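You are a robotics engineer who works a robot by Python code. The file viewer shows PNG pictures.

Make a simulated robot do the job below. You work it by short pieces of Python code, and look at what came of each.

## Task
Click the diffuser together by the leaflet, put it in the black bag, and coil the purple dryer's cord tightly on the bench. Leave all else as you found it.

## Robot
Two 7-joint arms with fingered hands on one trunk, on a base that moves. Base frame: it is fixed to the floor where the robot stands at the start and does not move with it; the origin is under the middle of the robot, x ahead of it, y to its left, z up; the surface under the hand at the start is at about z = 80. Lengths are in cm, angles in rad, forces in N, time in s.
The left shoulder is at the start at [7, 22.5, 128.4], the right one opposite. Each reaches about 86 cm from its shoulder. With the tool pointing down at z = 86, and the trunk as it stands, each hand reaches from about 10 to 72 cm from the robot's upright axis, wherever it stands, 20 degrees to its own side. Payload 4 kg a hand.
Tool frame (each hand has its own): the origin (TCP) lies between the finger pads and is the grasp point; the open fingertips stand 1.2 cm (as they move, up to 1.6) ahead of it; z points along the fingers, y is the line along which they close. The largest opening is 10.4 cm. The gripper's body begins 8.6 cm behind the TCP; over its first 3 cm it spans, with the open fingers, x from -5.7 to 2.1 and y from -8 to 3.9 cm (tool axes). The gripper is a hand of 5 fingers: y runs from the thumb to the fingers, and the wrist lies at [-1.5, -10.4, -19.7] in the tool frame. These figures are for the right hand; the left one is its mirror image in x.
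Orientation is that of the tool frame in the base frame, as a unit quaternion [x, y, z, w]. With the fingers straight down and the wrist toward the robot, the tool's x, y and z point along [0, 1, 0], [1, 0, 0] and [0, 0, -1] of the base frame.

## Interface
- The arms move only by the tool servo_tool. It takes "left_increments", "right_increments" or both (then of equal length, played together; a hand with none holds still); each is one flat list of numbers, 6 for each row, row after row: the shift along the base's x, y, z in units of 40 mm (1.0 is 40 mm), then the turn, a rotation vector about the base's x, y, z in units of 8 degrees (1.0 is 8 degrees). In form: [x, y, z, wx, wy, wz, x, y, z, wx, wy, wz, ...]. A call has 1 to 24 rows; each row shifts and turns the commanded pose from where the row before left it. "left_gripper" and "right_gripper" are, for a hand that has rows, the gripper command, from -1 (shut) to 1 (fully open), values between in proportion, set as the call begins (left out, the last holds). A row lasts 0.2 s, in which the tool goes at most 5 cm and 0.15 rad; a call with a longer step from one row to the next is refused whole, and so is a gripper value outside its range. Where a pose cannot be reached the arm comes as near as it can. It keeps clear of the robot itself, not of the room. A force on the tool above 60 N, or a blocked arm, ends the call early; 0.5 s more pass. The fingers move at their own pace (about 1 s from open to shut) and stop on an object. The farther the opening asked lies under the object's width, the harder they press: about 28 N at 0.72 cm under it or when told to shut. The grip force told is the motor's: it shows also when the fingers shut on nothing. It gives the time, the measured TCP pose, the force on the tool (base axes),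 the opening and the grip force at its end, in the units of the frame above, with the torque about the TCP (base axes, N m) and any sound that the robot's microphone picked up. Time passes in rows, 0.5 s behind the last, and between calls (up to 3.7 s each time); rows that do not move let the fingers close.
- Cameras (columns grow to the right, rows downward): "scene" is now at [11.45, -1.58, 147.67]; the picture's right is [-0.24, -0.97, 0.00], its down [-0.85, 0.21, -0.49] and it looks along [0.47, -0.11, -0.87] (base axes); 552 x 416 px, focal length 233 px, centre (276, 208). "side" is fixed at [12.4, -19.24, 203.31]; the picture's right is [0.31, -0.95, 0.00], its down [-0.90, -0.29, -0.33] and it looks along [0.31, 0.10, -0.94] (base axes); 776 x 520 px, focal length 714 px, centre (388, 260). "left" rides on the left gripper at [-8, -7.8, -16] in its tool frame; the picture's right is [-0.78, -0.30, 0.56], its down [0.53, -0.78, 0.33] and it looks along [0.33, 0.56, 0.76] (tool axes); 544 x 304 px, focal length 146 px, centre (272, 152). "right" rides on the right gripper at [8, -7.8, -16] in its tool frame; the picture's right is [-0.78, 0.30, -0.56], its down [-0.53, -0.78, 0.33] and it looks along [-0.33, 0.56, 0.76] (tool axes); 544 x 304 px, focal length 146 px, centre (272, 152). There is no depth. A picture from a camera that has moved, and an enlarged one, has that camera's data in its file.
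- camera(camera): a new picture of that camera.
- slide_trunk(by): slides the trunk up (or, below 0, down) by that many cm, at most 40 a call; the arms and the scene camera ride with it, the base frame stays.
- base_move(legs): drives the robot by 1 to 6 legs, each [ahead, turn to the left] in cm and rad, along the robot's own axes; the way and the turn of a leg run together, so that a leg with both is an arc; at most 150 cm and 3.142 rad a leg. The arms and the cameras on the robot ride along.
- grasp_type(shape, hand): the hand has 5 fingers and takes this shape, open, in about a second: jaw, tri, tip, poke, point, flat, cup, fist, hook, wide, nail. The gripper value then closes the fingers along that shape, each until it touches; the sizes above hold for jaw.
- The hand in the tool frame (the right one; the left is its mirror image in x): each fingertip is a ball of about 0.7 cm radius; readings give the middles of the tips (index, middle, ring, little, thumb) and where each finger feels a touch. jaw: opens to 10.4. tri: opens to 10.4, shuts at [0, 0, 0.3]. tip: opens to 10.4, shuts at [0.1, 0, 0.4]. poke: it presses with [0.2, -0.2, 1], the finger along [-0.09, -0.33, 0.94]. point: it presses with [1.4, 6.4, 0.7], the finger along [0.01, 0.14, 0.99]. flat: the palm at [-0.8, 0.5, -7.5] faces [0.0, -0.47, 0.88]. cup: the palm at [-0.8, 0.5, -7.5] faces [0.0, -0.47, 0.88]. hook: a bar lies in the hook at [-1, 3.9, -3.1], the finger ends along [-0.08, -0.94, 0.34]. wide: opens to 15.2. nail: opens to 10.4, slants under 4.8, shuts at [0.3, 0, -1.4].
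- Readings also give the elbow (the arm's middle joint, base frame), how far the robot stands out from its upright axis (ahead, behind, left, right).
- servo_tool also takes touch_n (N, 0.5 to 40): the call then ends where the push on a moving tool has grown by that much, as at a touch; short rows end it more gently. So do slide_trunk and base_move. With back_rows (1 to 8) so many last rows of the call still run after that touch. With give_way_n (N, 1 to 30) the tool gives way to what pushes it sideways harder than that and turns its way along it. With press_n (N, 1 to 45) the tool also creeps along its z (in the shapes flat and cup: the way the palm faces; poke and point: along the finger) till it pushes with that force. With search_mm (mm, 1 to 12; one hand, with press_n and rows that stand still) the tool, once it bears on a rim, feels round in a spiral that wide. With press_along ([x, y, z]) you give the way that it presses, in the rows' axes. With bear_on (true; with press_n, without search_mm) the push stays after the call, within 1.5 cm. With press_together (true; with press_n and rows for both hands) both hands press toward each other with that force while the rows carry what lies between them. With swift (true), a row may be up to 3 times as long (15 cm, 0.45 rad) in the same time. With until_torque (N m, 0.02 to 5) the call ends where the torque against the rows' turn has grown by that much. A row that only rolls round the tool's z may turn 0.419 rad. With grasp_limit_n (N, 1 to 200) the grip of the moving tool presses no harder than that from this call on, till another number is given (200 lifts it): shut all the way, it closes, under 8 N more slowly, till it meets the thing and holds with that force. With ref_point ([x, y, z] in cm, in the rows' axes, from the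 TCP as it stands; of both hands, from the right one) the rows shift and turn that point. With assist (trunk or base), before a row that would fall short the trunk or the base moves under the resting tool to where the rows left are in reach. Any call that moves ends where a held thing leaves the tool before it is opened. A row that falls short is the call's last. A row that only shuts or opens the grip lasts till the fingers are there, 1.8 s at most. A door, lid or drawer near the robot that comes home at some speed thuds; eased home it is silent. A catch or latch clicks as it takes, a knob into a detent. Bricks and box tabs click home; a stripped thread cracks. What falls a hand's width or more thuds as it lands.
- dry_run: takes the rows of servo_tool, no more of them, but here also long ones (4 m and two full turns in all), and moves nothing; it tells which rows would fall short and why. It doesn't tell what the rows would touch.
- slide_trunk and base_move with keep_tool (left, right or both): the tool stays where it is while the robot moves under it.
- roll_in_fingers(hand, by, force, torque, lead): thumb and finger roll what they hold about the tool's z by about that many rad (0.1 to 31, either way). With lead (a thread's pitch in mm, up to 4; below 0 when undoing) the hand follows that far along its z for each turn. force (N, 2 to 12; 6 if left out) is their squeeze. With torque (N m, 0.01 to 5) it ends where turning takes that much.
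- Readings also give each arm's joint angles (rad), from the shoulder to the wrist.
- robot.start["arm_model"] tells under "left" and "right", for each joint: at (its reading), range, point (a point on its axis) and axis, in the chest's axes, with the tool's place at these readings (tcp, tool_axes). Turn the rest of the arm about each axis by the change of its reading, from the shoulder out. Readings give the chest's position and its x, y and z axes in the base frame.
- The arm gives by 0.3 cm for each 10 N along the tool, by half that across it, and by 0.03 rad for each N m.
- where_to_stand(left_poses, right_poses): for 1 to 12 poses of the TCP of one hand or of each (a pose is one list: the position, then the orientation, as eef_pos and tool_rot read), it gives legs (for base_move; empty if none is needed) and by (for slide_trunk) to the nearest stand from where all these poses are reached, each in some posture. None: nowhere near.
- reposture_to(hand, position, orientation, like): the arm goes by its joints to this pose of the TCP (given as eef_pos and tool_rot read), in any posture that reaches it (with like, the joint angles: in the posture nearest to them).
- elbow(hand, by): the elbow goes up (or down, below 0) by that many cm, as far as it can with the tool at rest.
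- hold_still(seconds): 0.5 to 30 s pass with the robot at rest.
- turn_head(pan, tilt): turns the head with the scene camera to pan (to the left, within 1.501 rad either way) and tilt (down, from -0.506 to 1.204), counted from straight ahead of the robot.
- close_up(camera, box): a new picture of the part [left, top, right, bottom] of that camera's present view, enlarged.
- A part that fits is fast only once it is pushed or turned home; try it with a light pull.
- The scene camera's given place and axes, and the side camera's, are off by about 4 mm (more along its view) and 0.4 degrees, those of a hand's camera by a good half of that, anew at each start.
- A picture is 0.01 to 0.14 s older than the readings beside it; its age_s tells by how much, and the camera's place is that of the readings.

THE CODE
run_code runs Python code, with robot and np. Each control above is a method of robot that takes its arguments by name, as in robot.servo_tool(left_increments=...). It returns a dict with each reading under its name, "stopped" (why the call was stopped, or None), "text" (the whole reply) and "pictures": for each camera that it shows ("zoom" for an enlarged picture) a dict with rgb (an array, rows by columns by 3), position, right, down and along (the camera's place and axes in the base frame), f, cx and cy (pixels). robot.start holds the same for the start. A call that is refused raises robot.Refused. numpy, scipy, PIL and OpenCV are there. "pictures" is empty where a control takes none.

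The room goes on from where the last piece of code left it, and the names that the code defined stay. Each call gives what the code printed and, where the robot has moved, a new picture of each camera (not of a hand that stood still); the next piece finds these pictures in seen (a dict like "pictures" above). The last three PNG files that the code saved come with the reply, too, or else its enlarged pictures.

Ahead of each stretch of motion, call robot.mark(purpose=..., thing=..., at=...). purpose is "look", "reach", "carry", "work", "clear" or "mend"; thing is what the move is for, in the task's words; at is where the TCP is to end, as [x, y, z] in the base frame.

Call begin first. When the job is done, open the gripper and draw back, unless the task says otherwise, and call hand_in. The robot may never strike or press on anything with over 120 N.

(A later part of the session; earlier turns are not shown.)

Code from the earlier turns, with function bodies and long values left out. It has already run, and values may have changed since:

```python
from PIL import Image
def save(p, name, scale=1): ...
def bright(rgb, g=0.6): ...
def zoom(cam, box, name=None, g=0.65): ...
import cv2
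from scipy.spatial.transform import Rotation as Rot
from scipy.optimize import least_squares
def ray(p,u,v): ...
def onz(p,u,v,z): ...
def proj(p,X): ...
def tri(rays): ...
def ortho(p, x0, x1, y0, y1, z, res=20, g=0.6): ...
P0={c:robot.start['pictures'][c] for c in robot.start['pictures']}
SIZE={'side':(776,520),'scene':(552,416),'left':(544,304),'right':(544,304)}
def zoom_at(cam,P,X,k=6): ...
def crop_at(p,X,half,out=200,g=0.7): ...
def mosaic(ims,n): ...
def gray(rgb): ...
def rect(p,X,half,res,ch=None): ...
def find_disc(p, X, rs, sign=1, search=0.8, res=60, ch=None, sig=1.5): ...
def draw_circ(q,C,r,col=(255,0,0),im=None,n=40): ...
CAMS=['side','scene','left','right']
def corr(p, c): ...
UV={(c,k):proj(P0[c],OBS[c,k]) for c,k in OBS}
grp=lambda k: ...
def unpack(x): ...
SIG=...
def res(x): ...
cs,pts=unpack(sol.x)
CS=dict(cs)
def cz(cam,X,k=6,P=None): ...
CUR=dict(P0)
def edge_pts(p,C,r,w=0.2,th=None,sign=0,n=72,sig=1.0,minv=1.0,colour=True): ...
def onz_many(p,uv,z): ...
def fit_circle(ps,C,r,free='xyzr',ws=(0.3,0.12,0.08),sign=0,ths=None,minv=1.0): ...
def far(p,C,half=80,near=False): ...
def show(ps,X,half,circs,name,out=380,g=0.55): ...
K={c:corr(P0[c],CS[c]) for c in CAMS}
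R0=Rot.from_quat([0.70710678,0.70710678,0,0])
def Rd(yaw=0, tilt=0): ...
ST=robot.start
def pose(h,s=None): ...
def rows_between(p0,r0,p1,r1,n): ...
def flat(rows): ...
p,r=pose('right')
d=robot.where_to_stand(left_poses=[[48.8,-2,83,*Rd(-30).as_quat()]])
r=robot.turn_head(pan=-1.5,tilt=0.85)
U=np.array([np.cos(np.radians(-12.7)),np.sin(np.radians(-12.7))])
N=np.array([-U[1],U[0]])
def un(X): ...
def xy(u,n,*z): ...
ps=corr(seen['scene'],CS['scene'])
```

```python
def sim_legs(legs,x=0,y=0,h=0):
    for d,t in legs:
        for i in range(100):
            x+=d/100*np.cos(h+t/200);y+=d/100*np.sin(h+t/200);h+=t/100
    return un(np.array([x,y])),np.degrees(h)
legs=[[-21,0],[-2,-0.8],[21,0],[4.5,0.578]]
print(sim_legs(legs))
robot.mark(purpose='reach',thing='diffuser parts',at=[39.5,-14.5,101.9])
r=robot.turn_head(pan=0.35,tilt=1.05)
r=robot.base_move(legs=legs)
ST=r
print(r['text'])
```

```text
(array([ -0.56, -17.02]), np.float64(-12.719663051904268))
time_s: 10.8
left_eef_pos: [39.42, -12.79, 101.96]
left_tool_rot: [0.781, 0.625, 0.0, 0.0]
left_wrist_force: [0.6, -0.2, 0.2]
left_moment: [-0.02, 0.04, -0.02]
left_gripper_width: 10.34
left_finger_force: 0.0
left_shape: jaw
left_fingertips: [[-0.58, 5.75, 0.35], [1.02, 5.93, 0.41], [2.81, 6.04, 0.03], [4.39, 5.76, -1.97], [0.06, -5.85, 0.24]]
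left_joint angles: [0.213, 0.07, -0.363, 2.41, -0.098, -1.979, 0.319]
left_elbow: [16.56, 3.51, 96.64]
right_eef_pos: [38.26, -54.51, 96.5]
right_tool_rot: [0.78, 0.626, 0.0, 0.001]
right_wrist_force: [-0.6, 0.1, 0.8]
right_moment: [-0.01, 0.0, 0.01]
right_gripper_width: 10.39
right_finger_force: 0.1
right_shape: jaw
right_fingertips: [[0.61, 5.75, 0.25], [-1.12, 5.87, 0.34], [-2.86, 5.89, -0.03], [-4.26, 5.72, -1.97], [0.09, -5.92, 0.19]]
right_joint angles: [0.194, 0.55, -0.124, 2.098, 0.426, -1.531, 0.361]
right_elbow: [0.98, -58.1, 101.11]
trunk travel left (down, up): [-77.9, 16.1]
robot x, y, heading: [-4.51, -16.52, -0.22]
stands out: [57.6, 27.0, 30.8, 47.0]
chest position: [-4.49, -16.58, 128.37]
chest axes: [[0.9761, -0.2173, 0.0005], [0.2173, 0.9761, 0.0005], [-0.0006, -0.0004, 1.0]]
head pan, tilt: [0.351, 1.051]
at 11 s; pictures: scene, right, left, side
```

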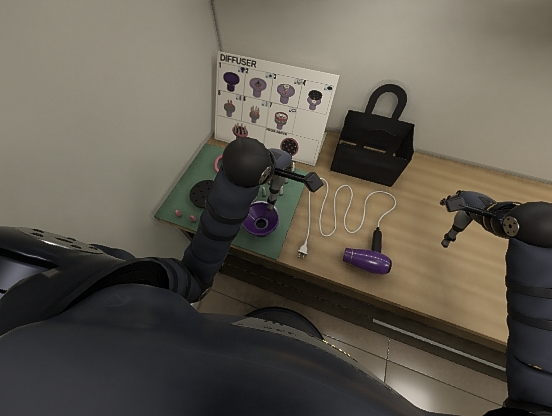

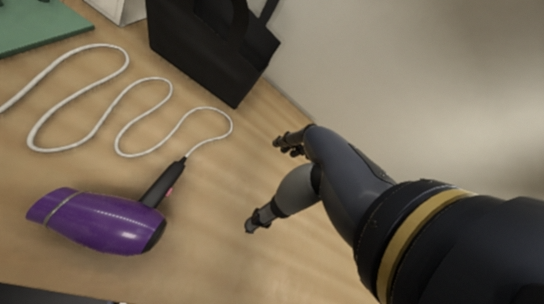

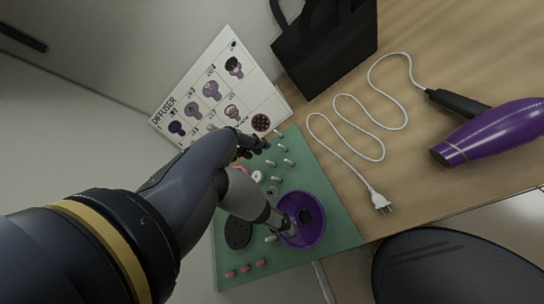

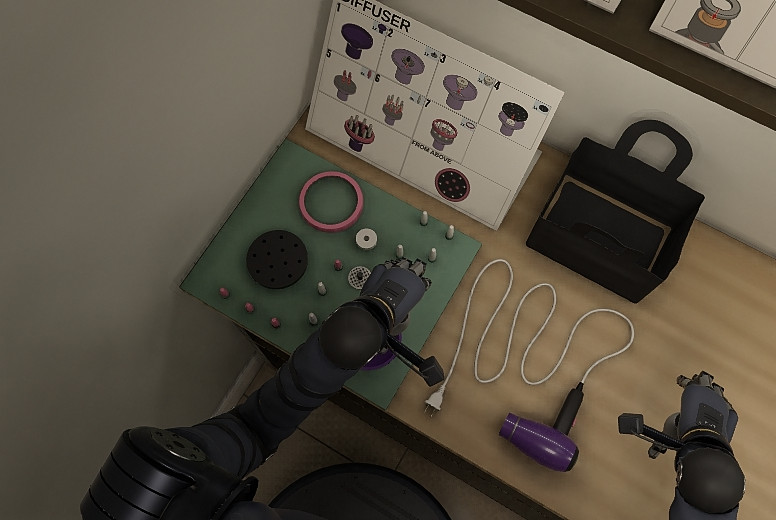

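```python
CUR.update(seen)
DB=[dict(cam=c,P={k:v for k,v in P0[c].items() if k!='rgb'},name=k,uv=UV[c,k],view=c+'0',stand=0) for c,k in UV if k!='mesh']
def observe(cam,keys,view,stand=1,search=0.6,thr=0.15,showname=None,P=None):
    ims=[];out=[]
    P=P or CUR[cam]
    for k in keys:
        X=pts[k]; Kc=corr(P,CS[cam]); uv=proj(Kc,X)
        if not(8<uv[0]<SIZE[cam][0]-8 and 8<uv[1]<SIZE[cam][1]-8): continue
        zn=zoom_at(cam,Kc,X); p=corr(zn,CS[cam])
        if k[0] in 'wp': s,r,C=find_disc(p,X,[0.325],1,search,res=60)
        elif k=='hub': s,r,C=find_disc(p,X,[0.53],-1,search,res=50)
        else: s,r,C=find_disc(p,X,[0.35],-1,search,res=50)
        q=crop_at(p,C,1.2,120); draw_circ(q,C,r); ims.append(q['rgb'])
        print(cam,k,round(s,2),(C-X)[:2])
        if s>thr: out.append(dict(cam=cam,P={a:b for a,b in zn.items() if a!='rgb'},name=k,uv=proj(p,C),view=view,stand=stand))
    if showname and ims: Image.fromarray(mosaic(ims,min(8,len(ims)))).save(showname)
    return out
o1=observe('left',['w1','w2','w3','w4','w5','w6','hub','p2','p3','p4','w8','h2','h3','h4','h5','h10'],'left1',showname='a.png')
o2=observe('scene',['p2','p3','p4','h4','h5','h6','h7','h10','h11','w2','w4','w6'],'scene1',showname='b.png')
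zc=zoom('scene',[290,160,410,280],'c.png'); zcord0=corr(zc,CS['scene'])
```

```text
left w1 0.16 [0.38 0.07]
left w2 0.32 [-0.03  0.02]
left w3 0.27 [-0.02  0.03]
left w4 0.28 [-0.03  0.03]
left w5 0.28 [-0.    0.04]
left w6 0.29 [-0.02  0.03]
left hub 0.4 [-0.    0.04]
left p2 0.2 [0.06 0.11]
left p3 0.23 [0.06 0.1 ]
left p4 0.24 [0.04 0.09]
left w8 0.27 [0.03 0.08]
left h2 0.07 [-0.16  0.58]
left h3 0.43 [0.05 0.08]
left h4 0.43 [0.05 0.09]
left h5 0.43 [0.06 0.09]
left h10 0.44 [0.06 0.08]
scene p2 0.24 [-0.03  0.01]
scene p3 0.23 [-0.03  0.01]
scene p4 0.04 [0.02 0.33]
scene h4 0.23 [-0.02  0.01]
scene h5 0.47 [-0.03  0.02]
scene h6 0.46 [-0.02  0.02]
scene h7 0.46 [-0.02  0.02]
scene h10 0.48 [-0.03  0.01]
scene h11 0.46 [-0.02  0.02]
scene w2 0.25 [-0.05 -0.  ]
scene w4 0.17 [-0.03 -0.34]
scene w6 0.16 [-0.5  -0.22]
at 11 s; pictures: a.png, b.png, c.png
```

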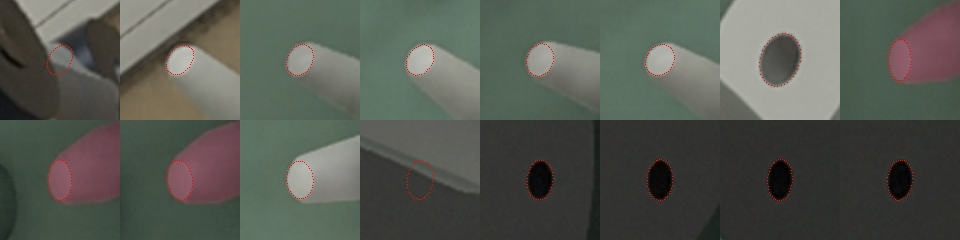

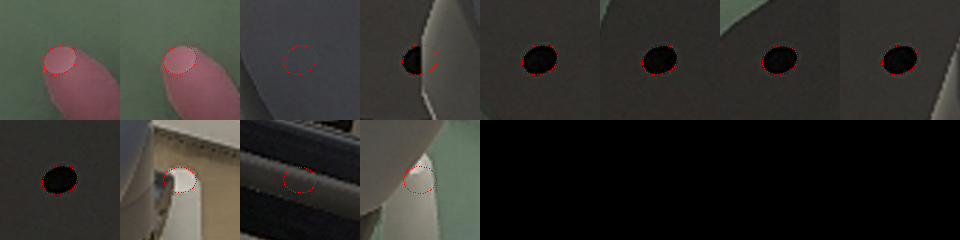

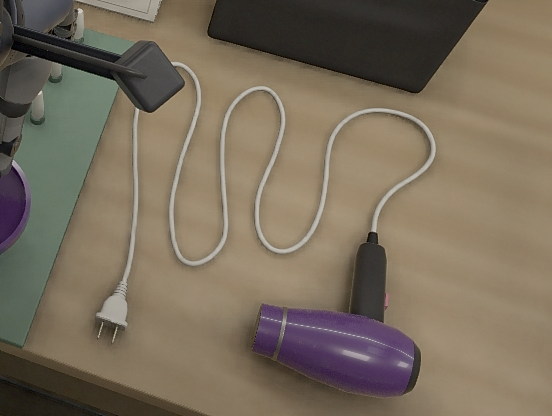

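```python
DB+=[o for o in o1 if o['name'] not in('w1','h2')]+[o for o in o2 if o['name'] not in('p4','h4','w2','w4','w6')]
def BA(verbose=True):
    global CS,pts
    nm=sorted({o['name'] for o in DB}); views=sorted({o['view'] for o in DB if o['cam']!='side'})
    Gs=sorted({grp(k) for k in nm})
    nv=len(views); o_z=24+6*nv; o_p=o_z+len(Gs)
    def unp(x):
        cs={c:x[6*i:6*i+6] for i,c in enumerate(CAMS)}
        vs={v:x[24+6*i:30+6*i] for i,v in enumerate(views)}
        zs=dict(zip(Gs,x[o_z:o_p])); P={k:np.array([*x[o_p+2*i:o_p+2*i+2],zs[grp(k)]]) for i,k in enumerate(nm)}
        return cs,vs,P
    VS=np.array([.03,.03,.03,.0007,.0007,.0007])
    def res(x):
        cs,vs,P=unp(x);R=[];cache={}
        for o in DB:
            if o['view'] not in cache:
                cache[o['view']]=corr(o['P'],cs[o['cam']]+vs.get(o['view'],0))
            q=dict(cache[o['view']]); q.update(f=o['P']['f'],cx=o['P']['cx'],cy=o['P']['cy'])
            X=P[o['name']]; d=np.linalg.norm(X-q['position'])
            R+=list((proj(q,X)-o['uv'])*d/q['f']/0.02)
        for c in CAMS:R+=list(cs[c]/SIG[c])
        for v in views:R+=list(vs[v]/VS)
        return np.array(R)
    x0=np.concatenate([np.concatenate([CS[c] for c in CAMS]),np.zeros(6*nv),[np.mean([pts[k][2] for k in nm if grp(k)==g]) for g in Gs]]+[pts[k][:2] for k in nm])
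    s=least_squares(res,x0,loss='soft_l1',f_scale=2,x_scale='jac')
    cs,vs,P=unp(s.x); cov=np.sqrt(np.diag(np.linalg.inv(s.jac.T@s.jac)))
    if verbose:
        print('rms',np.sqrt(np.mean(s.fun[:2*len(DB)]**2))*0.02)
        for c in CAMS: print(c,cs[c][:3],np.degrees(cs[c][3:]))
        for v in views: print(' view',v,vs[v][:3],np.degrees(vs[v][3:]))
        for k in ['hub','w2','w5','p2','w8']:
            if k in P: print(k,P[k],P[k]-pts0[k])
        print('sd',cov[o_z:o_p+4])
    CS=cs; pts=dict(pts); pts.update(P)
pts0=dict(pts)
BA()
robot.mark(purpose='reach',thing='mesh filter',at=[48.8,-2.0,82.4])
r=robot.grasp_type(shape='tip',hand='left'); ST=r
print(r['text'])
```

```text
rms 0.003544187081407829
side [-0.13 -0.08  0.02] [ 0.22  0.   -0.01]
scene [-0.31 -0.34 -0.6 ] [ 0.04 -0.2   0.14]
left [ 0.14 -0.08  0.18] [ 0.11 -0.06 -0.12]
right [-0.02  0.1  -0.27] [ 0.06 -0.02 -0.01]
 view left0 [0.01 0.   0.01] [0.01 0.   0.05]
 view left1 [-0.   -0.   -0.01] [-0.   -0.01 -0.06]
 view right0 [-0.  0. -0.] [ 0. -0. -0.]
 view scene0 [-0.  0. -0.] [-0.   -0.01 -0.  ]
 view scene1 [ 0. -0.  0.] [0. 0. 0.]
hub [55.64 -1.02 83.33] [ 0.   -0.03  0.06]
w2 [ 61.57 -15.05  85.56] [ 0.   -0.02  0.04]
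w5 [49.95 -6.33 85.56] [ 0.01 -0.02  0.04]
p2 [38.49 19.78 84.16] [ 0.04 -0.06  0.06]
w8 [38.71  3.12 85.56] [ 0.03 -0.03  0.04]
sd [0.2  0.2  0.2  0.2  0.15 0.12 0.15 0.12]
time_s: 11.7
left_eef_pos: [39.47, -12.76, 101.93]
left_tool_rot: [0.78, 0.625, 0.0, 0.0]
left_wrist_force: [-0.5, 0.4, 0.0]
left_moment: [0.02, -0.01, 0.0]
left_gripper_width: 10.34
left_finger_force: 0.0
left_shape: tip
left_fingertips: [[-0.1, 5.78, 0.23], [0.83, -0.29, -4.51], [2.49, -0.7, -5.28], [3.68, -0.86, -5.6], [0.06, -5.85, 0.24]]
left_joint angles: [0.213, 0.07, -0.363, 2.41, -0.098, -1.979, 0.319]
left_elbow: [16.56, 3.51, 96.64]
right_eef_pos: [38.3, -54.5, 96.48]
right_tool_rot: [0.781, 0.625, 0.0, 0.001]
right_wrist_force: [-0.3, 0.6, -0.1]
right_moment: [0.0, -0.01, -0.01]
right_gripper_width: 10.39
right_finger_force: 0.0
right_shape: jaw
right_fingertips: [[0.61, 5.75, 0.25], [-1.12, 5.87, 0.34], [-2.86, 5.89, -0.03], [-4.26, 5.72, -1.97], [0.09, -5.92, 0.19]]
right_joint angles: [0.194, 0.55, -0.124, 2.098, 0.426, -1.531, 0.361]
right_elbow: [0.98, -58.1, 101.11]
trunk travel left (down, up): [-77.9, 16.1]
robot x, y, heading: [-4.51, -16.52, -0.22]
stands out: [57.6, 27.0, 30.8, 47.0]
chest position: [-4.43, -16.42, 128.42]
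chest axes: [[0.9761, -0.2175, -0.0001], [0.2175, 0.9761, 0.0001], [0.0, -0.0001, 1.0]]
head pan, tilt: [0.351, 1.051]
at 12 s; pictures: scene, side
```

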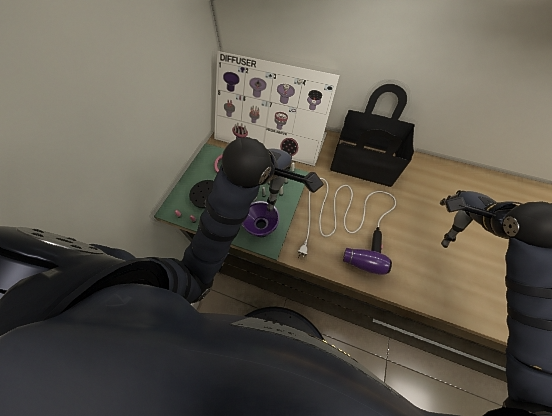

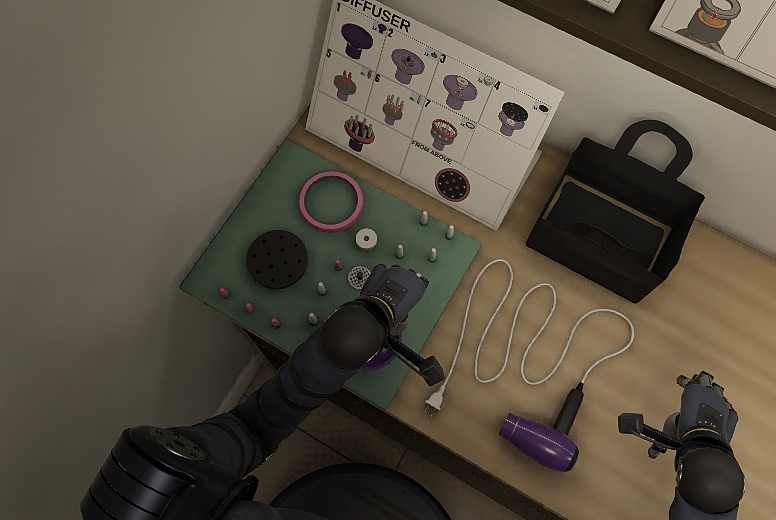

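```python
from scipy.spatial.transform import Slerp
from scipy.interpolate import PchipInterpolator
def gv(w,full=10.4): return float(np.clip(2*w/full-1,-1,1))
def plan(p0,r0,wps,v=3.5,w=0.12,n=None,rnd=2.5,ease=True):
    # wps: list of (pos, rot); returns poses for each row along a rounded path
    P=[np.array(p0,float)]+[np.array(a,float) for a,_ in wps]; Rs=[r0]+[b for _,b in wps]
    L=[max(np.linalg.norm(P[i+1]-P[i])/v,(Rs[i+1]*Rs[i].inv()).magnitude()/w,1e-3) for i in range(len(wps))]
    s=np.concatenate([[0],np.cumsum(L)]); T=s[-1]
    sl=Slerp(s,Rot.concatenate(Rs)); P=np.array(P)
    def at(t):
        h=min(rnd/v,t,T-t)
        ts=t+np.linspace(-h,h,9)
        return np.array([np.interp(ts,s,P[:,k]).mean() for k in range(3)]),sl(float(np.clip(t,0,T)))
    if n is None: n=int(np.ceil(T+(1.6 if ease else 0)))
    n=max(n,1)
    sp=np.ones(n)
    if ease and n>=4: sp[0]=.45;sp[-1]=.3;sp[-2]=.7
    elif ease and n>=2: sp[-1]=.6
    ts=np.cumsum(sp)/sp.sum()*T
    return [at(t) for t in ts]
def to_rows(p0,r0,poses):
    rows=[];p=np.array(p0,float);r=r0
    for a,b in poses:
        rows.append(list((a-p)/4)+list((b*r.inv()).as_rotvec()/np.radians(8)));p,r=a,b
    return rows
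def brief(r,hs=('left',)):
    for h in hs:
        p,R=pose(h,r); e=(R*R0.inv()).as_euler('xyz',degrees=True)
        print(h,'t',r['time_s'],'pos',p,'rpy',e,'F',r[h+'_wrist_force'],'M',r[h+'_moment'],'w',r[h+'_gripper_width'],'grip',r[h+'_finger_force'],'elbow(un)',un(np.array(r[h+'_elbow'])))
    known=('time_s','left_','right_','trunk travel','robot x','stands out','chest','head pan')
    ex=[l for l in r['text'].split('\n') if not l.startswith(known) or any(w in l for w in('touch','mean','sound'))]
    if ex: print('   >>',' | '.join(ex))
    if r['stopped']: print('   STOPPED:',r['stopped'])
def servo(quiet=False,**kw):
    global ST
    r=robot.servo_tool(**kw); ST=r
    if not quiet: brief(r,[h for h in('left','right') if h+'_increments' in kw])
    return r
def go(h,wps,g=None,v=3.5,w=0.12,n=None,hold=0,dry=False,ease=True,rnd=2.5,**kw):
    p0,r0=pose(h)
    rows=to_rows(p0,r0,plan(p0,r0,wps,v,w,n,rnd,ease))+[[0]*6]*hold
    if dry:
        d=robot.dry_run(**{h+'_increments':flat(rows)}); print(len(rows),d['text']); return d
    a={h+'_increments':flat(rows)}
    if g is not None: a[h+'_gripper']=g
    return servo(**a,**kw)
def refresh(cams):
    for c in cams:
        r=robot.camera(camera=c); CUR[c]=r['pictures'][c]
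MESH=np.array([48.82,-2.04,81.31])
Rm=Rd(-25)
wp=[(np.array([*MESH[:2],88.5]),Rm),(np.array([*MESH[:2],86.3]),Rm)]
d=go('left',wp,dry=True)
if 'every row is in reach' in d['text']:
    r=go('left',wp,g=gv(3.0)); print(r['text'])
```

```text
8 every row is in reach
left fingertips at the last pose, as now bent (base frame): [[54.0, -4.6, 86.0], [48.9, -1.1, 90.8], [49.2, 0.5, 91.6], [49.6, 1.7, 92.0], [43.5, 0.5, 86.1]]
left t 13.8 pos [48.84 -2.01 86.21] rpy [  0.25  -0.03 -24.91] F [0.2, 0.2, -1.3] M [0.01, -0.02, 0.0] w 2.75 grip 0.0 elbow(un) [ 8.76 19.33 98.63]
   >> left joints allow a turn about the tool's z of: [3.491, -1.396]
time_s: 13.8
left_eef_pos: [48.84, -2.01, 86.21]
left_tool_rot: [0.843, 0.538, 0.002, -0.001]
left_wrist_force: [0.2, 0.2, -1.3]
left_moment: [0.01, -0.02, 0.0]
left_gripper_width: 2.75
left_finger_force: 0.0
left_shape: tip
left_fingertips: [[-0.15, 2.24, 0.36], [0.91, -0.41, -4.65], [2.56, -0.74, -5.45], [3.58, -0.78, -6.33], [0.04, -2.19, 0.29]]
left_joint angles: [0.021, 0.443, -0.117, 1.936, 0.428, -1.225, 0.052]
left_elbow: [12.79, 16.93, 98.63]
right_eef_pos: [38.31, -54.5, 96.48]
right_tool_rot: [0.781, 0.625, 0.0, 0.001]
right_wrist_force: [-0.8, 0.5, -0.3]
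right_moment: [-0.01, 0.0, -0.01]
right_gripper_width: 10.39
right_finger_force: 0.0
right_shape: jaw
right_fingertips: [[0.61, 5.75, 0.25], [-1.12, 5.87, 0.34], [-2.86, 5.89, -0.03], [-4.26, 5.72, -1.97], [0.09, -5.92, 0.19]]
right_joint angles: [0.194, 0.55, -0.124, 2.098, 0.426, -1.531, 0.361]
right_elbow: [0.98, -58.1, 101.11]
left joints allow a turn about the tool's z of: [3.491, -1.396]
trunk travel left (down, up): [-77.9, 16.1]
robot x, y, heading: [-4.51, -16.52, -0.22]
stands out: [57.6, 27.0, 43.4, 47.0]
chest position: [-4.42, -16.43, 128.43]
chest axes: [[0.9761, -0.2174, -0.0001], [0.2174, 0.9761, 0.0001], [0.0001, -0.0002, 1.0]]
head pan, tilt: [0.351, 1.051]
at 14 s; pictures: scene, left, side
```

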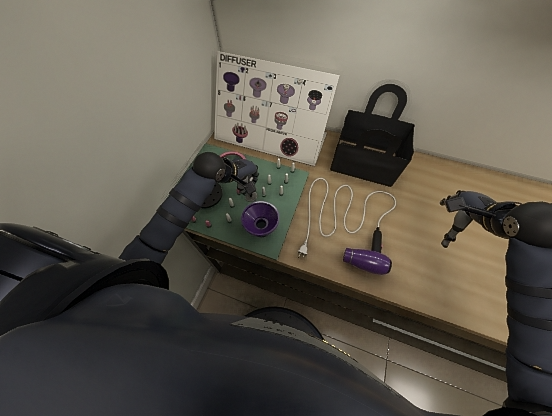

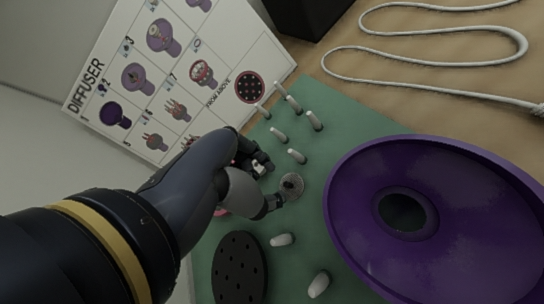

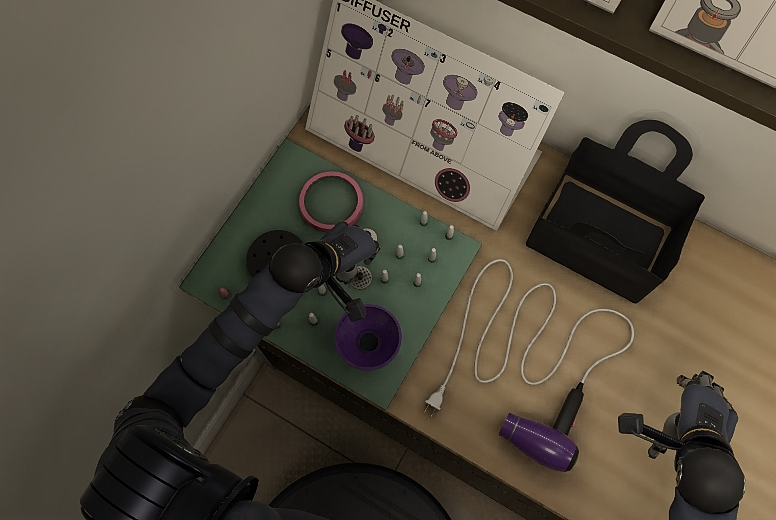

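```python
CUR.update(seen); refresh(['right'])
def tips_w(h,s=None):
    s=s or ST; p,R=pose(h,s); return p+R.apply(np.array(s[h+'_fingertips']))
def draw_ball(q,X,r,col=(0,255,0)):
    uv=proj(q,X); d=(X-q['position'])@q['along']
    dv=X-q['position']; dv/=np.linalg.norm(dv); a=np.cross(dv,[0.3,0.2,1]);a/=np.linalg.norm(a);b=np.cross(dv,a)
    for t in np.linspace(0,2*np.pi,30,endpoint=False):
        u,v=proj(q,X+r*(a*np.cos(t)+b*np.sin(t)))
        if 0<=u<q['rgb'].shape[1] and 0<=v<q['rgb'].shape[0]: cv2.circle(q['rgb'],(int(u),int(v)),1,col,-1)
def look(X,half,cams=('left','scene','side','right'),circs=(),balls=('left',),name='a.png',out=420,k=6,g=0.55,fresh=True):
    ims=[];Z={}
    for c in cams:
        if fresh: refresh([c])
        p=cz(c,np.array(X),k); Z[c]=p; q=crop_at(p,np.array(X),half,out,g)
        for h in balls:
            T=tips_w(h)
            for i in (0,4): draw_ball(q,T[i],0.7)
        for cc,col in zip(circs,[(255,0,0),(0,128,255),(255,255,0),(255,0,255),(0,255,255)]*8): draw_circ(q,cc[:3],cc[3],col,n=60)
        ims.append(q['rgb'])
    Image.fromarray(mosaic(ims,2 if len(ims)==4 else len(ims))).save(name)
    return Z
o=observe('left',['w1','w2','w3','w4','w5','w6','w7','w8','h2','h3','h4','h9'],'left2',showname='b.png')
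Z=look([*MESH[:2],85.5],5,circs=[[*MESH,2.14]],out=500,k=5)
```

```text
left w1 0.22 [-0.    0.22]
left w2 0.24 [0.01 0.2 ]
left w3 0.3 [-0.03  0.2 ]
left w4 0.41 [0.   0.19]
left w5 0.31 [-0.05  0.19]
left w6 0.34 [-0.03  0.19]
left w7 0.31 [-0.1   0.19]
left w8 0.29 [-0.09  0.17]
left h2 0.51 [-0.1   0.18]
left h3 0.53 [-0.1   0.18]
left h9 0.5 [-0.11  0.18]
at 14 s; pictures: b.png, a.png
```

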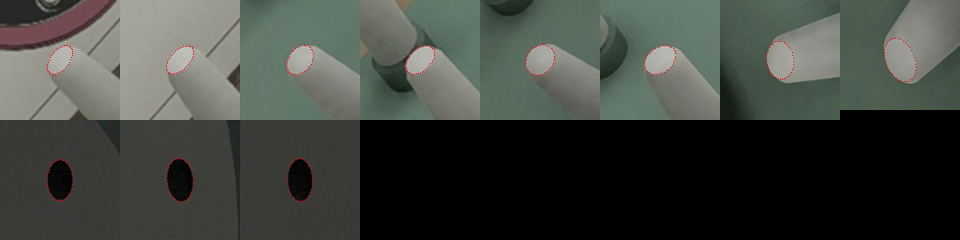

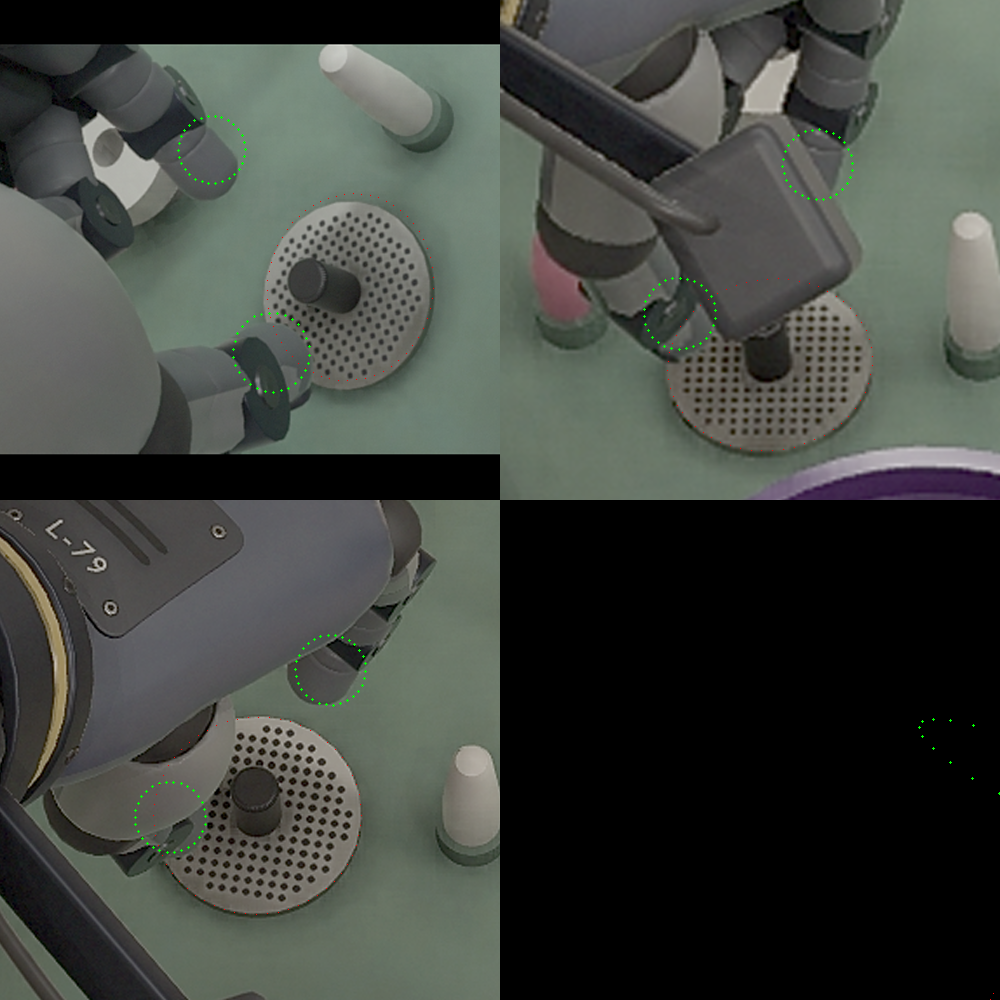

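```python
def pnp(obs,cam,prior=(0.3,0.01)):
    def f(x):
        R=[]
        for o_ in obs:
            q=corr(o_['P'],CS[cam]+x); X=pts[o_['name']]; d=np.linalg.norm(X-q['position'])
            R+=list((proj(q,X)-o_['uv'])*d/q['f']/0.015)
        return np.concatenate([R,x[:3]/prior[0],x[3:]/prior[1]])
    s=least_squares(f,np.zeros(6),loss='soft_l1',f_scale=2,x_scale='jac')
    return s.x,np.sqrt(np.mean(s.fun[:-6]**2))*0.015
def tcp_by_cam(P,cam,x,h='left',s=None):
    a=corr(P,CS[cam]); b=corr(P,CS[cam]+x)
    Ra=np.array([a['right'],a['down'],a['along']]).T; Rb=np.array([b['right'],b['down'],b['along']]).T
    D=Rb@Ra.T; p,R=pose(h,s)
    return b['position']+D@(p-a['position']),Rot.from_matrix(D)*R
x,e=pnp(o,'left'); print(x[:3],np.degrees(x[3:]),e)
p,R=tcp_by_cam(o[0]['P'],'left',x); print(p,(R*R0.inv()).as_euler('xyz',degrees=True)); brief(ST)
r=robot.camera(camera='left'); print(r['text']); print({k:v for k,v in r['pictures']['left'].items() if k!='rgb'})
print({k:v for k,v in seen['left'].items() if k!='rgb'})
print(repr(ST['left_tool_rot']),repr(ST['left_eef_pos']))
p,R=pose('left'); print(p+R.apply([-8,-7.8,-16]))
np.set_printoptions(precision=4); print(o[0]['P'], R.inv().apply(o[0]['P']['position']-p), R.inv().apply(o[0]['P']['along']),R.inv().apply(o[0]['P']['right']));
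p,R=pose('left',robot.start); print(R.inv().apply(P0['left']['position']-p), R.inv().apply(P0['left']['along']),R.inv().apply(P0['left']['right']))
np.set_printoptions(precision=2)
```

```text
[ 0.06 -0.2   0.05] [-0.02  0.07  0.15] 0.004131955450708259
[48.92 -2.2  86.2 ] [  0.29   0.07 -25.04]
left t 13.8 pos [48.84 -2.01 86.21] rpy [  0.25  -0.03 -24.91] F [0.2, 0.2, -1.3] M [0.01, -0.02, 0.0] w 2.75 grip 0.0 elbow(un) [ 8.76 19.33 98.63]
   >> left joints allow a turn about the tool's z of: [3.491, -1.396]
taken
{'position': array([ 38.22,  -5.93, 102.2 ]), 'right': array([-0.59, -0.58, -0.56]), 'down': array([-0.48,  0.81, -0.33]), 'along': array([ 0.65,  0.07, -0.76]), 'f': 146.0, 'cx': 272.0, 'cy': 152.0, 'age_s': 0.087}
{'position': array([ 38.22,  -5.93, 102.2 ]), 'right': array([-0.59, -0.58, -0.56]), 'down': array([-0.48,  0.81, -0.33]), 'along': array([ 0.65,  0.07, -0.76]), 'f': 146.0, 'cx': 272.0, 'cy': 152.0, 'age_s': 0.087}
[0.843, 0.538, 0.002, -0.001] [48.84, -2.01, 86.21]
[ 38.36  -6.04 102.17]
{'position': array([ 38.22,  -5.93, 102.2 ]), 'right': array([-0.5922, -0.5788, -0.5607]), 'down': array([-0.4807,  0.8121, -0.3306]), 'along': array([ 0.6468,  0.0737, -0.7591]), 'f': 870.5, 'cx': 364.4, 'cy': 441.1, 'age_s': 0.087} [ -7.957   -7.9737 -16.0293] [0.3359 0.5552 0.7609] [-0.7769 -0.2936  0.5571]
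[ -7.99  -7.74 -16.03] [0.3336 0.556  0.7613] [-0.7766 -0.2958  0.5563]
at 14 s; pictures: none, as the robot has not moved
```

```python
def rel(h,d,n=3,g=None,hold=0,rot=None,**kw):
    rows=[list(np.array(d,float)/4/n)+(list(np.array(rot)/np.radians(8)/n) if rot is not None else [0,0,0])]*n+[[0]*6]*hold
    a={h+'_increments':flat(rows)}
    if g is not None: a[h+'_gripper']=g
    return servo(**a,**kw)
def grip(h,g,n=1,**kw):
    return servo(**{h+'_increments':[0]*6*n,h+'_gripper':g},**kw)
DB+= [dict(o_) for o_ in o]
r=rel('left',[0,0,-3.5],n=5,touch_n=4)
if not r['stopped']:
    r=grip('left',-1,grasp_limit_n=20)
print(r['text'])
Z=look([*MESH[:2],82.3],4,cams=('left','scene','side'),circs=[[*MESH,2.14]],out=430)
```

```text
left t 15.6 pos [48.83 -2.06 82.89] rpy [  0.25  -0.03 -24.91] F [0.1, 0.6, 0.1] M [0.0, 0.01, 0.02] w 2.99 grip 0.0 elbow(un) [ 8.11 19.04 98.17]
   >> left joints allow a turn about the tool's z of: [3.316, -1.222]
left t 17.5 pos [48.84 -2.04 82.92] rpy [  0.25  -0.03 -24.91] F [0.0, 0.1, 0.1] M [-0.04, 0.03, 0.02] w 0.56 grip 8.8 elbow(un) [ 8.11 19.04 98.17]
   >> left_mean force: [0.18, 0.02, 0.06] | left_touch: [[-0.32, 0.45, 0.42], -, -, -, [0.19, -0.5, 0.18]] | right_mean force: [0.03, -0.01, -0.08] | left joints allow a turn about the tool's z of: [3.316, -1.222]
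time_s: 17.5
left_eef_pos: [48.84, -2.04, 82.92]
left_tool_rot: [0.843, 0.538, 0.002, -0.001]
left_wrist_force: [0.0, 0.1, 0.1]
left_mean force: [0.18, 0.02, 0.06]
left_moment: [-0.04, 0.03, 0.02]
left_gripper_width: 0.56
left_finger_force: 8.8
left_shape: tip
left_fingertips: [[-0.59, 0.77, 0.46], [1.0, -0.47, -5.32], [2.53, -0.79, -6.05], [3.58, -0.81, -6.69], [0.3, -1.04, 0.2]]
left_touch: [[-0.32, 0.45, 0.42], -, -, -, [0.19, -0.5, 0.18]]
left_joint angles: [-0.005, 0.424, -0.136, 1.854, 0.405, -1.121, 0.028]
left_elbow: [12.1, 16.79, 98.17]
right_eef_pos: [38.31, -54.48, 96.48]
right_tool_rot: [0.781, 0.625, 0.0, 0.001]
right_wrist_force: [-0.2, 0.0, 0.6]
right_mean force: [0.03, -0.01, -0.08]
right_moment: [0.0, -0.02, 0.05]
right_gripper_width: 10.39
right_finger_force: 0.1
right_shape: jaw
right_fingertips: [[0.61, 5.75, 0.25], [-1.12, 5.87, 0.34], [-2.86, 5.89, -0.03], [-4.26, 5.72, -1.97], [0.09, -5.92, 0.19]]
right_joint angles: [0.194, 0.55, -0.124, 2.098, 0.426, -1.531, 0.361]
right_elbow: [0.98, -58.1, 101.11]
left joints allow a turn about the tool's z of: [3.316, -1.222]
trunk travel left (down, up): [-77.9, 16.1]
robot x, y, heading: [-4.51, -16.52, -0.22]
stands out: [57.6, 27.0, 42.8, 46.9]
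chest position: [-4.42, -16.41, 128.43]
chest axes: [[0.9761, -0.2174, -0.0001], [0.2174, 0.9761, 0.0], [0.0001, 0.0, 1.0]]
head pan, tilt: [0.351, 1.051]
at 18 s; pictures: scene, left, side, a.png
```

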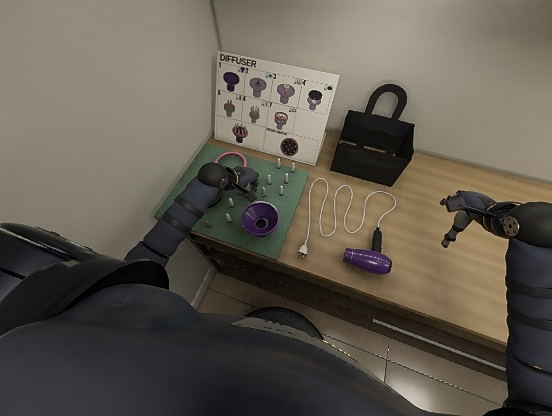

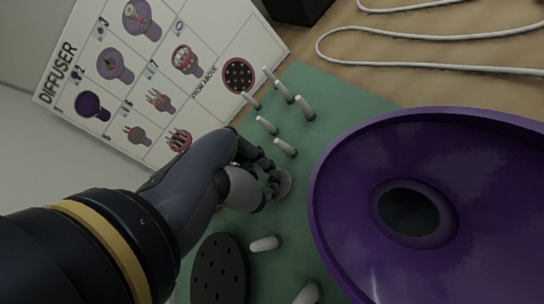

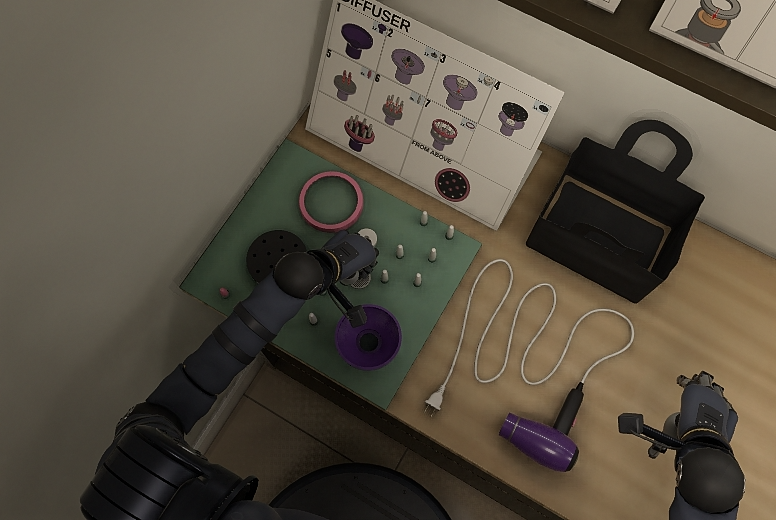

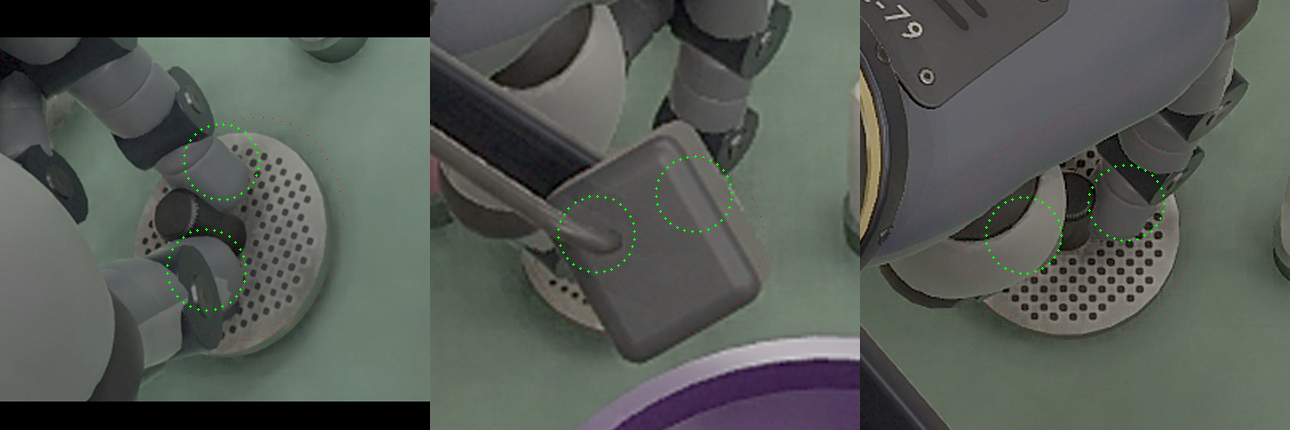

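```python
def frame_from_axis(ax):
    ax=np.asarray(ax,float)/np.linalg.norm(ax); a=np.array([1,0,0])-ax*ax[0]; a/=np.linalg.norm(a); return a,np.cross(ax,a),ax
def circ_pts(C,ax,r,th):
    a,b,_=frame_from_axis(ax); return np.asarray(C)+np.multiply.outer(np.cos(th)*r,a)+np.multiply.outer(np.sin(th)*r,b)
def edge_pts3(p,C,ax,r,w,th,sign=0,sig=1.0,minv=1.5):
    im=cv2.GaussianBlur(np.asarray(p['rgb']).astype(np.float32),(0,0),sig)
    d=(np.asarray(C)-p['position'])@p['along']; step=0.33*d/p['f']; ds=np.arange(-w,w+1e-6,step)
    a,b,_=frame_from_axis(ax); E=np.outer(np.cos(th),a)+np.outer(np.sin(th),b)
    X=np.asarray(C)+E[:,None,:]*(r+ds)[None,:,None]; uv=proj(p,X)-0.5
    S=cv2.remap(im,uv[...,0].astype(np.float32),uv[...,1].astype(np.float32),cv2.INTER_CUBIC)
    Gd=np.gradient(S,axis=1)*3; M=np.linalg.norm(Gd,axis=-1) if sign==0 else -sign*Gd.mean(-1)*1.73
    out=[];Hh,Ww=im.shape[:2]
    for i in range(len(th)):
        if uv[i].min()<1 or uv[i,:,0].max()>Ww-2 or uv[i,:,1].max()>Hh-2: continue
        j=M[i].argmax()
        if 0<j<len(ds)-1 and M[i,j]>minv:
            den=(M[i,j-1]-2*M[i,j]+M[i,j+1]); dj=0.5*(M[i,j-1]-M[i,j+1])/den if den<0 else 0
            out.append(proj(p,np.asarray(C)+E[i]*(r+ds[j]+dj*step)))
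    return np.array(out).reshape(-1,2)
def on_plane(p,uv,C,ax):
    d=np.array(p['along'])[None]+np.outer((uv[:,0]-p['cx'])/p['f'],p['right'])+np.outer((uv[:,1]-p['cy'])/p['f'],p['down'])
    return p['position'][None]+d*(((np.asarray(C)-p['position'])@ax)/(d@ax))[:,None]
def fit3(items,C,tilt=(0,0),free=(0,1,2,3,4),ws=(0.3,0.15,0.08),prior=None):
    # items: (picture, dz along axis, radius, angles, sign); returns centre, tilt
    v=np.array([*C,*tilt],float); free=list(free); v0=v.copy()
    def ax_(u): a=np.array([u[3],u[4],1.]); return a/np.linalg.norm(a)
    for w in ws:
        E=[edge_pts3(p,v[:3]+dz*ax_(v),ax_(v),r,w,th,sg) for p,dz,r,th,sg in items]
        def f(x):
            u=v.copy();u[free]=x;a=ax_(u);R=[]
            for (p,dz,r,th,sg),e in zip(items,E):
                if len(e): R.append(np.linalg.norm(on_plane(p,e,u[:3]+dz*a,a)-(u[:3]+dz*a),axis=1)-r)
            if prior is not None: R.append(((u-v0)/np.array(prior)*0.03)[free])
            return np.concatenate(R)
        s=least_squares(f,v[free],loss='cauchy',f_scale=0.02); v[free]=s.x
    return v,float(np.median(np.abs(s.fun))),[len(e) for e in E]
def show3(items,v,half,name='a.png',out=420,g=0.55,X=None):
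    ims={}; a=np.array([v[3],v[4],1.]);a/=np.linalg.norm(a)
    for p,dz,r,th,sg in items:
        if id(p) not in ims: ims[id(p)]=crop_at(p,v[:3] if X is None else np.array(X),half,out,g)
        q=ims[id(p)]
        for u,w in proj(q,circ_pts(v[:3]+dz*a,a,r,th)): cv2.circle(q['rgb'],(int(u),int(w)),1,(255,0,0),-1)
    Image.fromarray(mosaic([q['rgb'] for q in ims.values()],len(ims))).save(name)
ALL=np.linspace(0,2*np.pi,72,endpoint=False)
def arc(a,b,n=30): return np.radians(np.linspace(a,b,n))
o=observe('left',['w1','w2','w3','w4','w5','w6','w7','h2','h3','h9'],'left3')
x,e=pnp(o,'left'); print(x[:3],np.degrees(x[3:]),e); pl=corr(Z['left'],x)
it=[(pl,0,2.14,arc(-150,-30),1),(Z['side'],0,2.14,arc(130,260),1)]
v,e,n=fit3(it,MESH+[-0.2,0.15,0],prior=[1,1,.1,.05,.05]); print(v,e,n); show3(it,v,3.5)
p,R=pose('left'); print('in tool',R.inv().apply(v[:3]-p))
Rc_=np.array([pl['right'],pl['down'],pl['along']]); print('cam',pl['position'],R.inv().apply(pl['position']-p))
```

```text
left w1 0.33 [0.08 0.1 ]
left w2 0.22 [0.04 0.09]
left w3 0.31 [0.06 0.12]
left w4 0.34 [0.05 0.1 ]
left w5 0.35 [0.05 0.12]
left w6 0.37 [0.04 0.1 ]
left w7 0.33 [0.03 0.19]
left h2 0.53 [0.05 0.2 ]
left h3 0.53 [0.03 0.21]
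left h9 0.54 [0.04 0.21]
[ 0.12 -0.08  0.04] [ 0.02 -0.05 -0.07] 0.0040706538563947455
[48.73 -1.82 81.79  0.04 -0.15] 0.006948368659302595 [29, 25]
in tool [ 0.14 -0.2   1.14]
cam [38.37 -6.26 98.49] [ -8.16  -7.71 -15.61]
at 18 s; pictures: a.png
```

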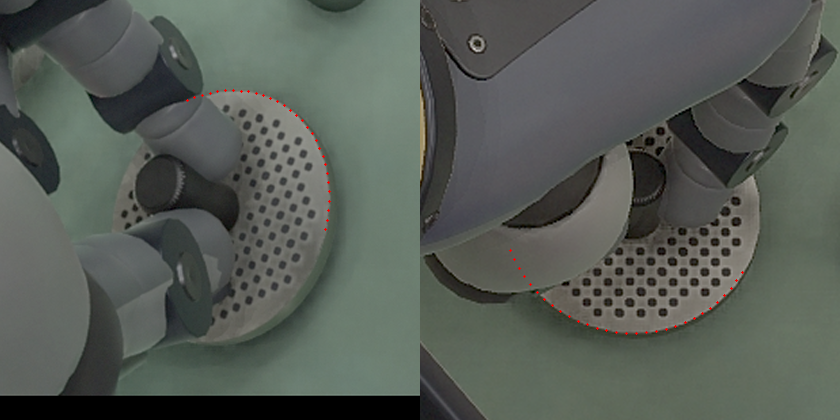

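```python
def align_rot(R,ax_tool,target=(0,0,1)):
    a=R.apply(ax_tool); t=np.array(target,float); c=np.cross(a,t); s=np.linalg.norm(c)
    return R if s<1e-9 else Rot.from_rotvec(c/s*np.arctan2(s,a@t))*R
p,R=pose('left')
a=np.array([0.05,-0.135,1]);a/=np.linalg.norm(a)
obj_ax=R.inv().apply(a); obj_p=R.inv().apply(v[:3]-p)
BOWL=np.array([37.45,-7.60])
Rt=align_rot(R,obj_ax)
def tcp_for(X,Rt,obj_p): return np.array(X)-Rt.apply(obj_p)
tgt=tcp_for([*BOWL,86.2],Rt,obj_p)
wp=[(p+[0,0,7.5],R),(tgt+[3,1.5,4.8],Rt),(tgt+[0,0,4.0],Rt),(tgt,Rt)]
print(tgt,(Rt*R0.inv()).as_euler('xyz',degrees=True))
robot.mark(purpose='carry',thing='mesh filter',at=list(map(float,tgt-[0,0,1.6])))
d=go('left',wp,dry=True,v=2.5,rnd=1.5)
if 'every row is in reach' in d['text']:
    r=go('left',wp,v=2.5,rnd=1.5); print(r['left_fingertips'])
    Z=look([*BOWL,86.2],6.5,cams=('left','scene','side'),circs=[[*BOWL,86.2,2.14],[*BOWL,84.94,2.2],[*BOWL,88.55,5.1]],out=430,k=4,g=0.45)
```

```text
[37.51 -7.66 87.36] [ -5.53  -5.83 -24.61]
12 every row is in reach
left fingertips at the last pose, as now bent (base frame): [[37.9, -8.5, 87.0], [37.2, -6.0, 92.4], [37.5, -4.3, 93.0], [38.0, -3.2, 93.4], [36.7, -7.0, 86.9]]
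left t 20.4 pos [37.46 -7.64 87.15] rpy [ -5.88  -5.77 -24.68] F [-1.0, 0.1, 0.6] M [-0.01, 0.0, -0.02] w 0.37 grip 10.9 elbow(un) [-1.76 16.31 98.01]
   >> left_touch: [[-0.1, 0.39, 0.36], -, -, -, [-0.16, -0.5, 0.26]] | left joints allow a turn about the tool's z of: [4.887, -0.698]
[[-0.12, 0.91, 0.4], [0.9, -0.28, -5.87], [2.52, -0.44, -6.59], [3.7, -0.59, -7.12], [-0.33, -1.14, 0.25]]
at 20 s; pictures: scene, left, side, a.png
```

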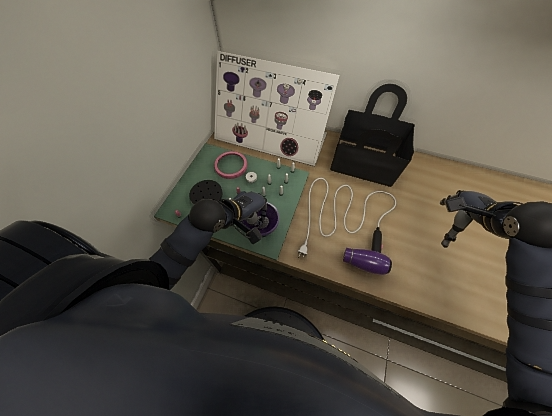

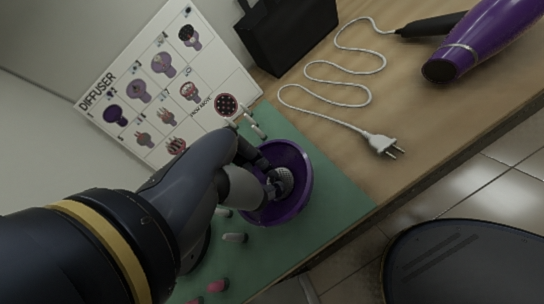

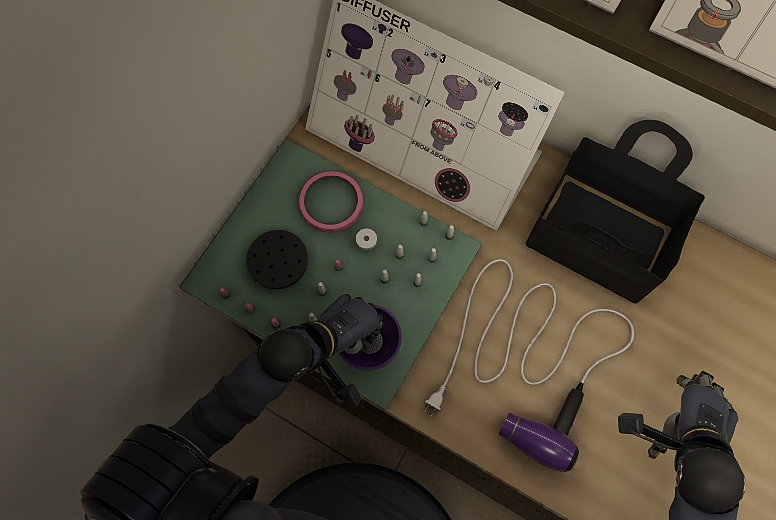

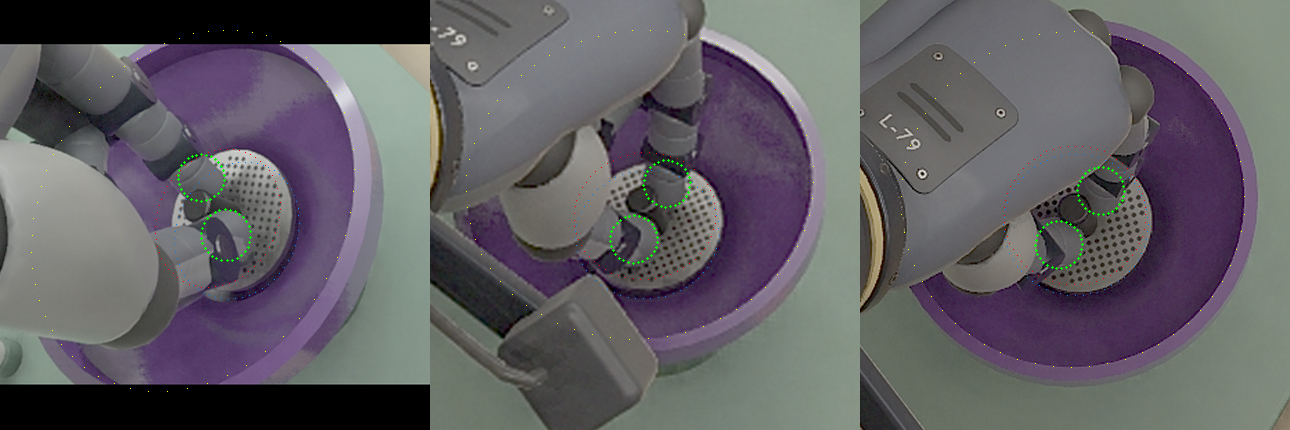

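```python
def refine_cam(p,circs,ws=(0.25,0.1),prior=(0.15,0.003)):
    # shift a picture's pose so that known level circles fit; circs: (C,r,angles,sign)
    x=np.zeros(6)
    for w in ws:
        q=corr(p,x); E=[edge_pts3(q,C,np.array([0,0,1.]),r,w,th,sg) for C,r,th,sg in circs]
        def f(x):
            q=corr(p,x)
            R=[np.linalg.norm(on_plane(q,e,np.array(C),np.array([0,0,1.]))-np.array(C),axis=1)-r for (C,r,th,sg),e in zip(circs,E) if len(e)]
            return np.concatenate(R+[x[:3]/prior[0]*0.03,x[3:]/prior[1]*0.03])
        s=least_squares(f,x,loss='cauchy',f_scale=0.02,x_scale='jac'); x=s.x
    return corr(p,x),x,float(np.median(np.abs(s.fun)))
ZB=88.55
bc=[([*BOWL,ZB],5.1,arc(-130,30),0),([*BOWL,ZB],5.5,arc(-130,30),0),([*BOWL,ZB-1],5.1,arc(-50,30),0)]
Q={}
for c in Z:
    Q[c],x,e=refine_cam(Z[c],bc); print(c,x[:3],np.degrees(x[3:]),e)
it=[(Q['left'],0,2.14,arc(-130,0),1),(Q['scene'],0,2.14,arc(-190,-50),1),(Q['side'],0,2.14,arc(-170,-60),1)]
v,e,n=fit3(it,[37.7,-8.0,86.2],ws=(0.45,0.25,0.12,0.08),prior=[1,1,1,.2,.2]); print(v,e,n); show3(it,v,3.5)
p,R=pose('left'); print('in tool',R.inv().apply(v[:3]-p),R.inv().apply([v[3],v[4],1]))
```

```text
left [ 0.01 -0.09  0.  ] [ 0.01 -0.01  0.02] 0.008657154507702991
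scene [ 0.02  0.01 -0.  ] [0.02 0.03 0.  ] 0.013225776150848745
side [0.   0.   0.01] [-0.    0.01 -0.  ] 0.004768045867717063
[37.38 -7.83 85.96 -0.14  0.03] 0.009552000687331912 [21, 25, 30]
in tool [-0.09 -0.11  1.2 ] [-0.13 -0.04 -1.  ]
at 20 s; pictures: a.png
```

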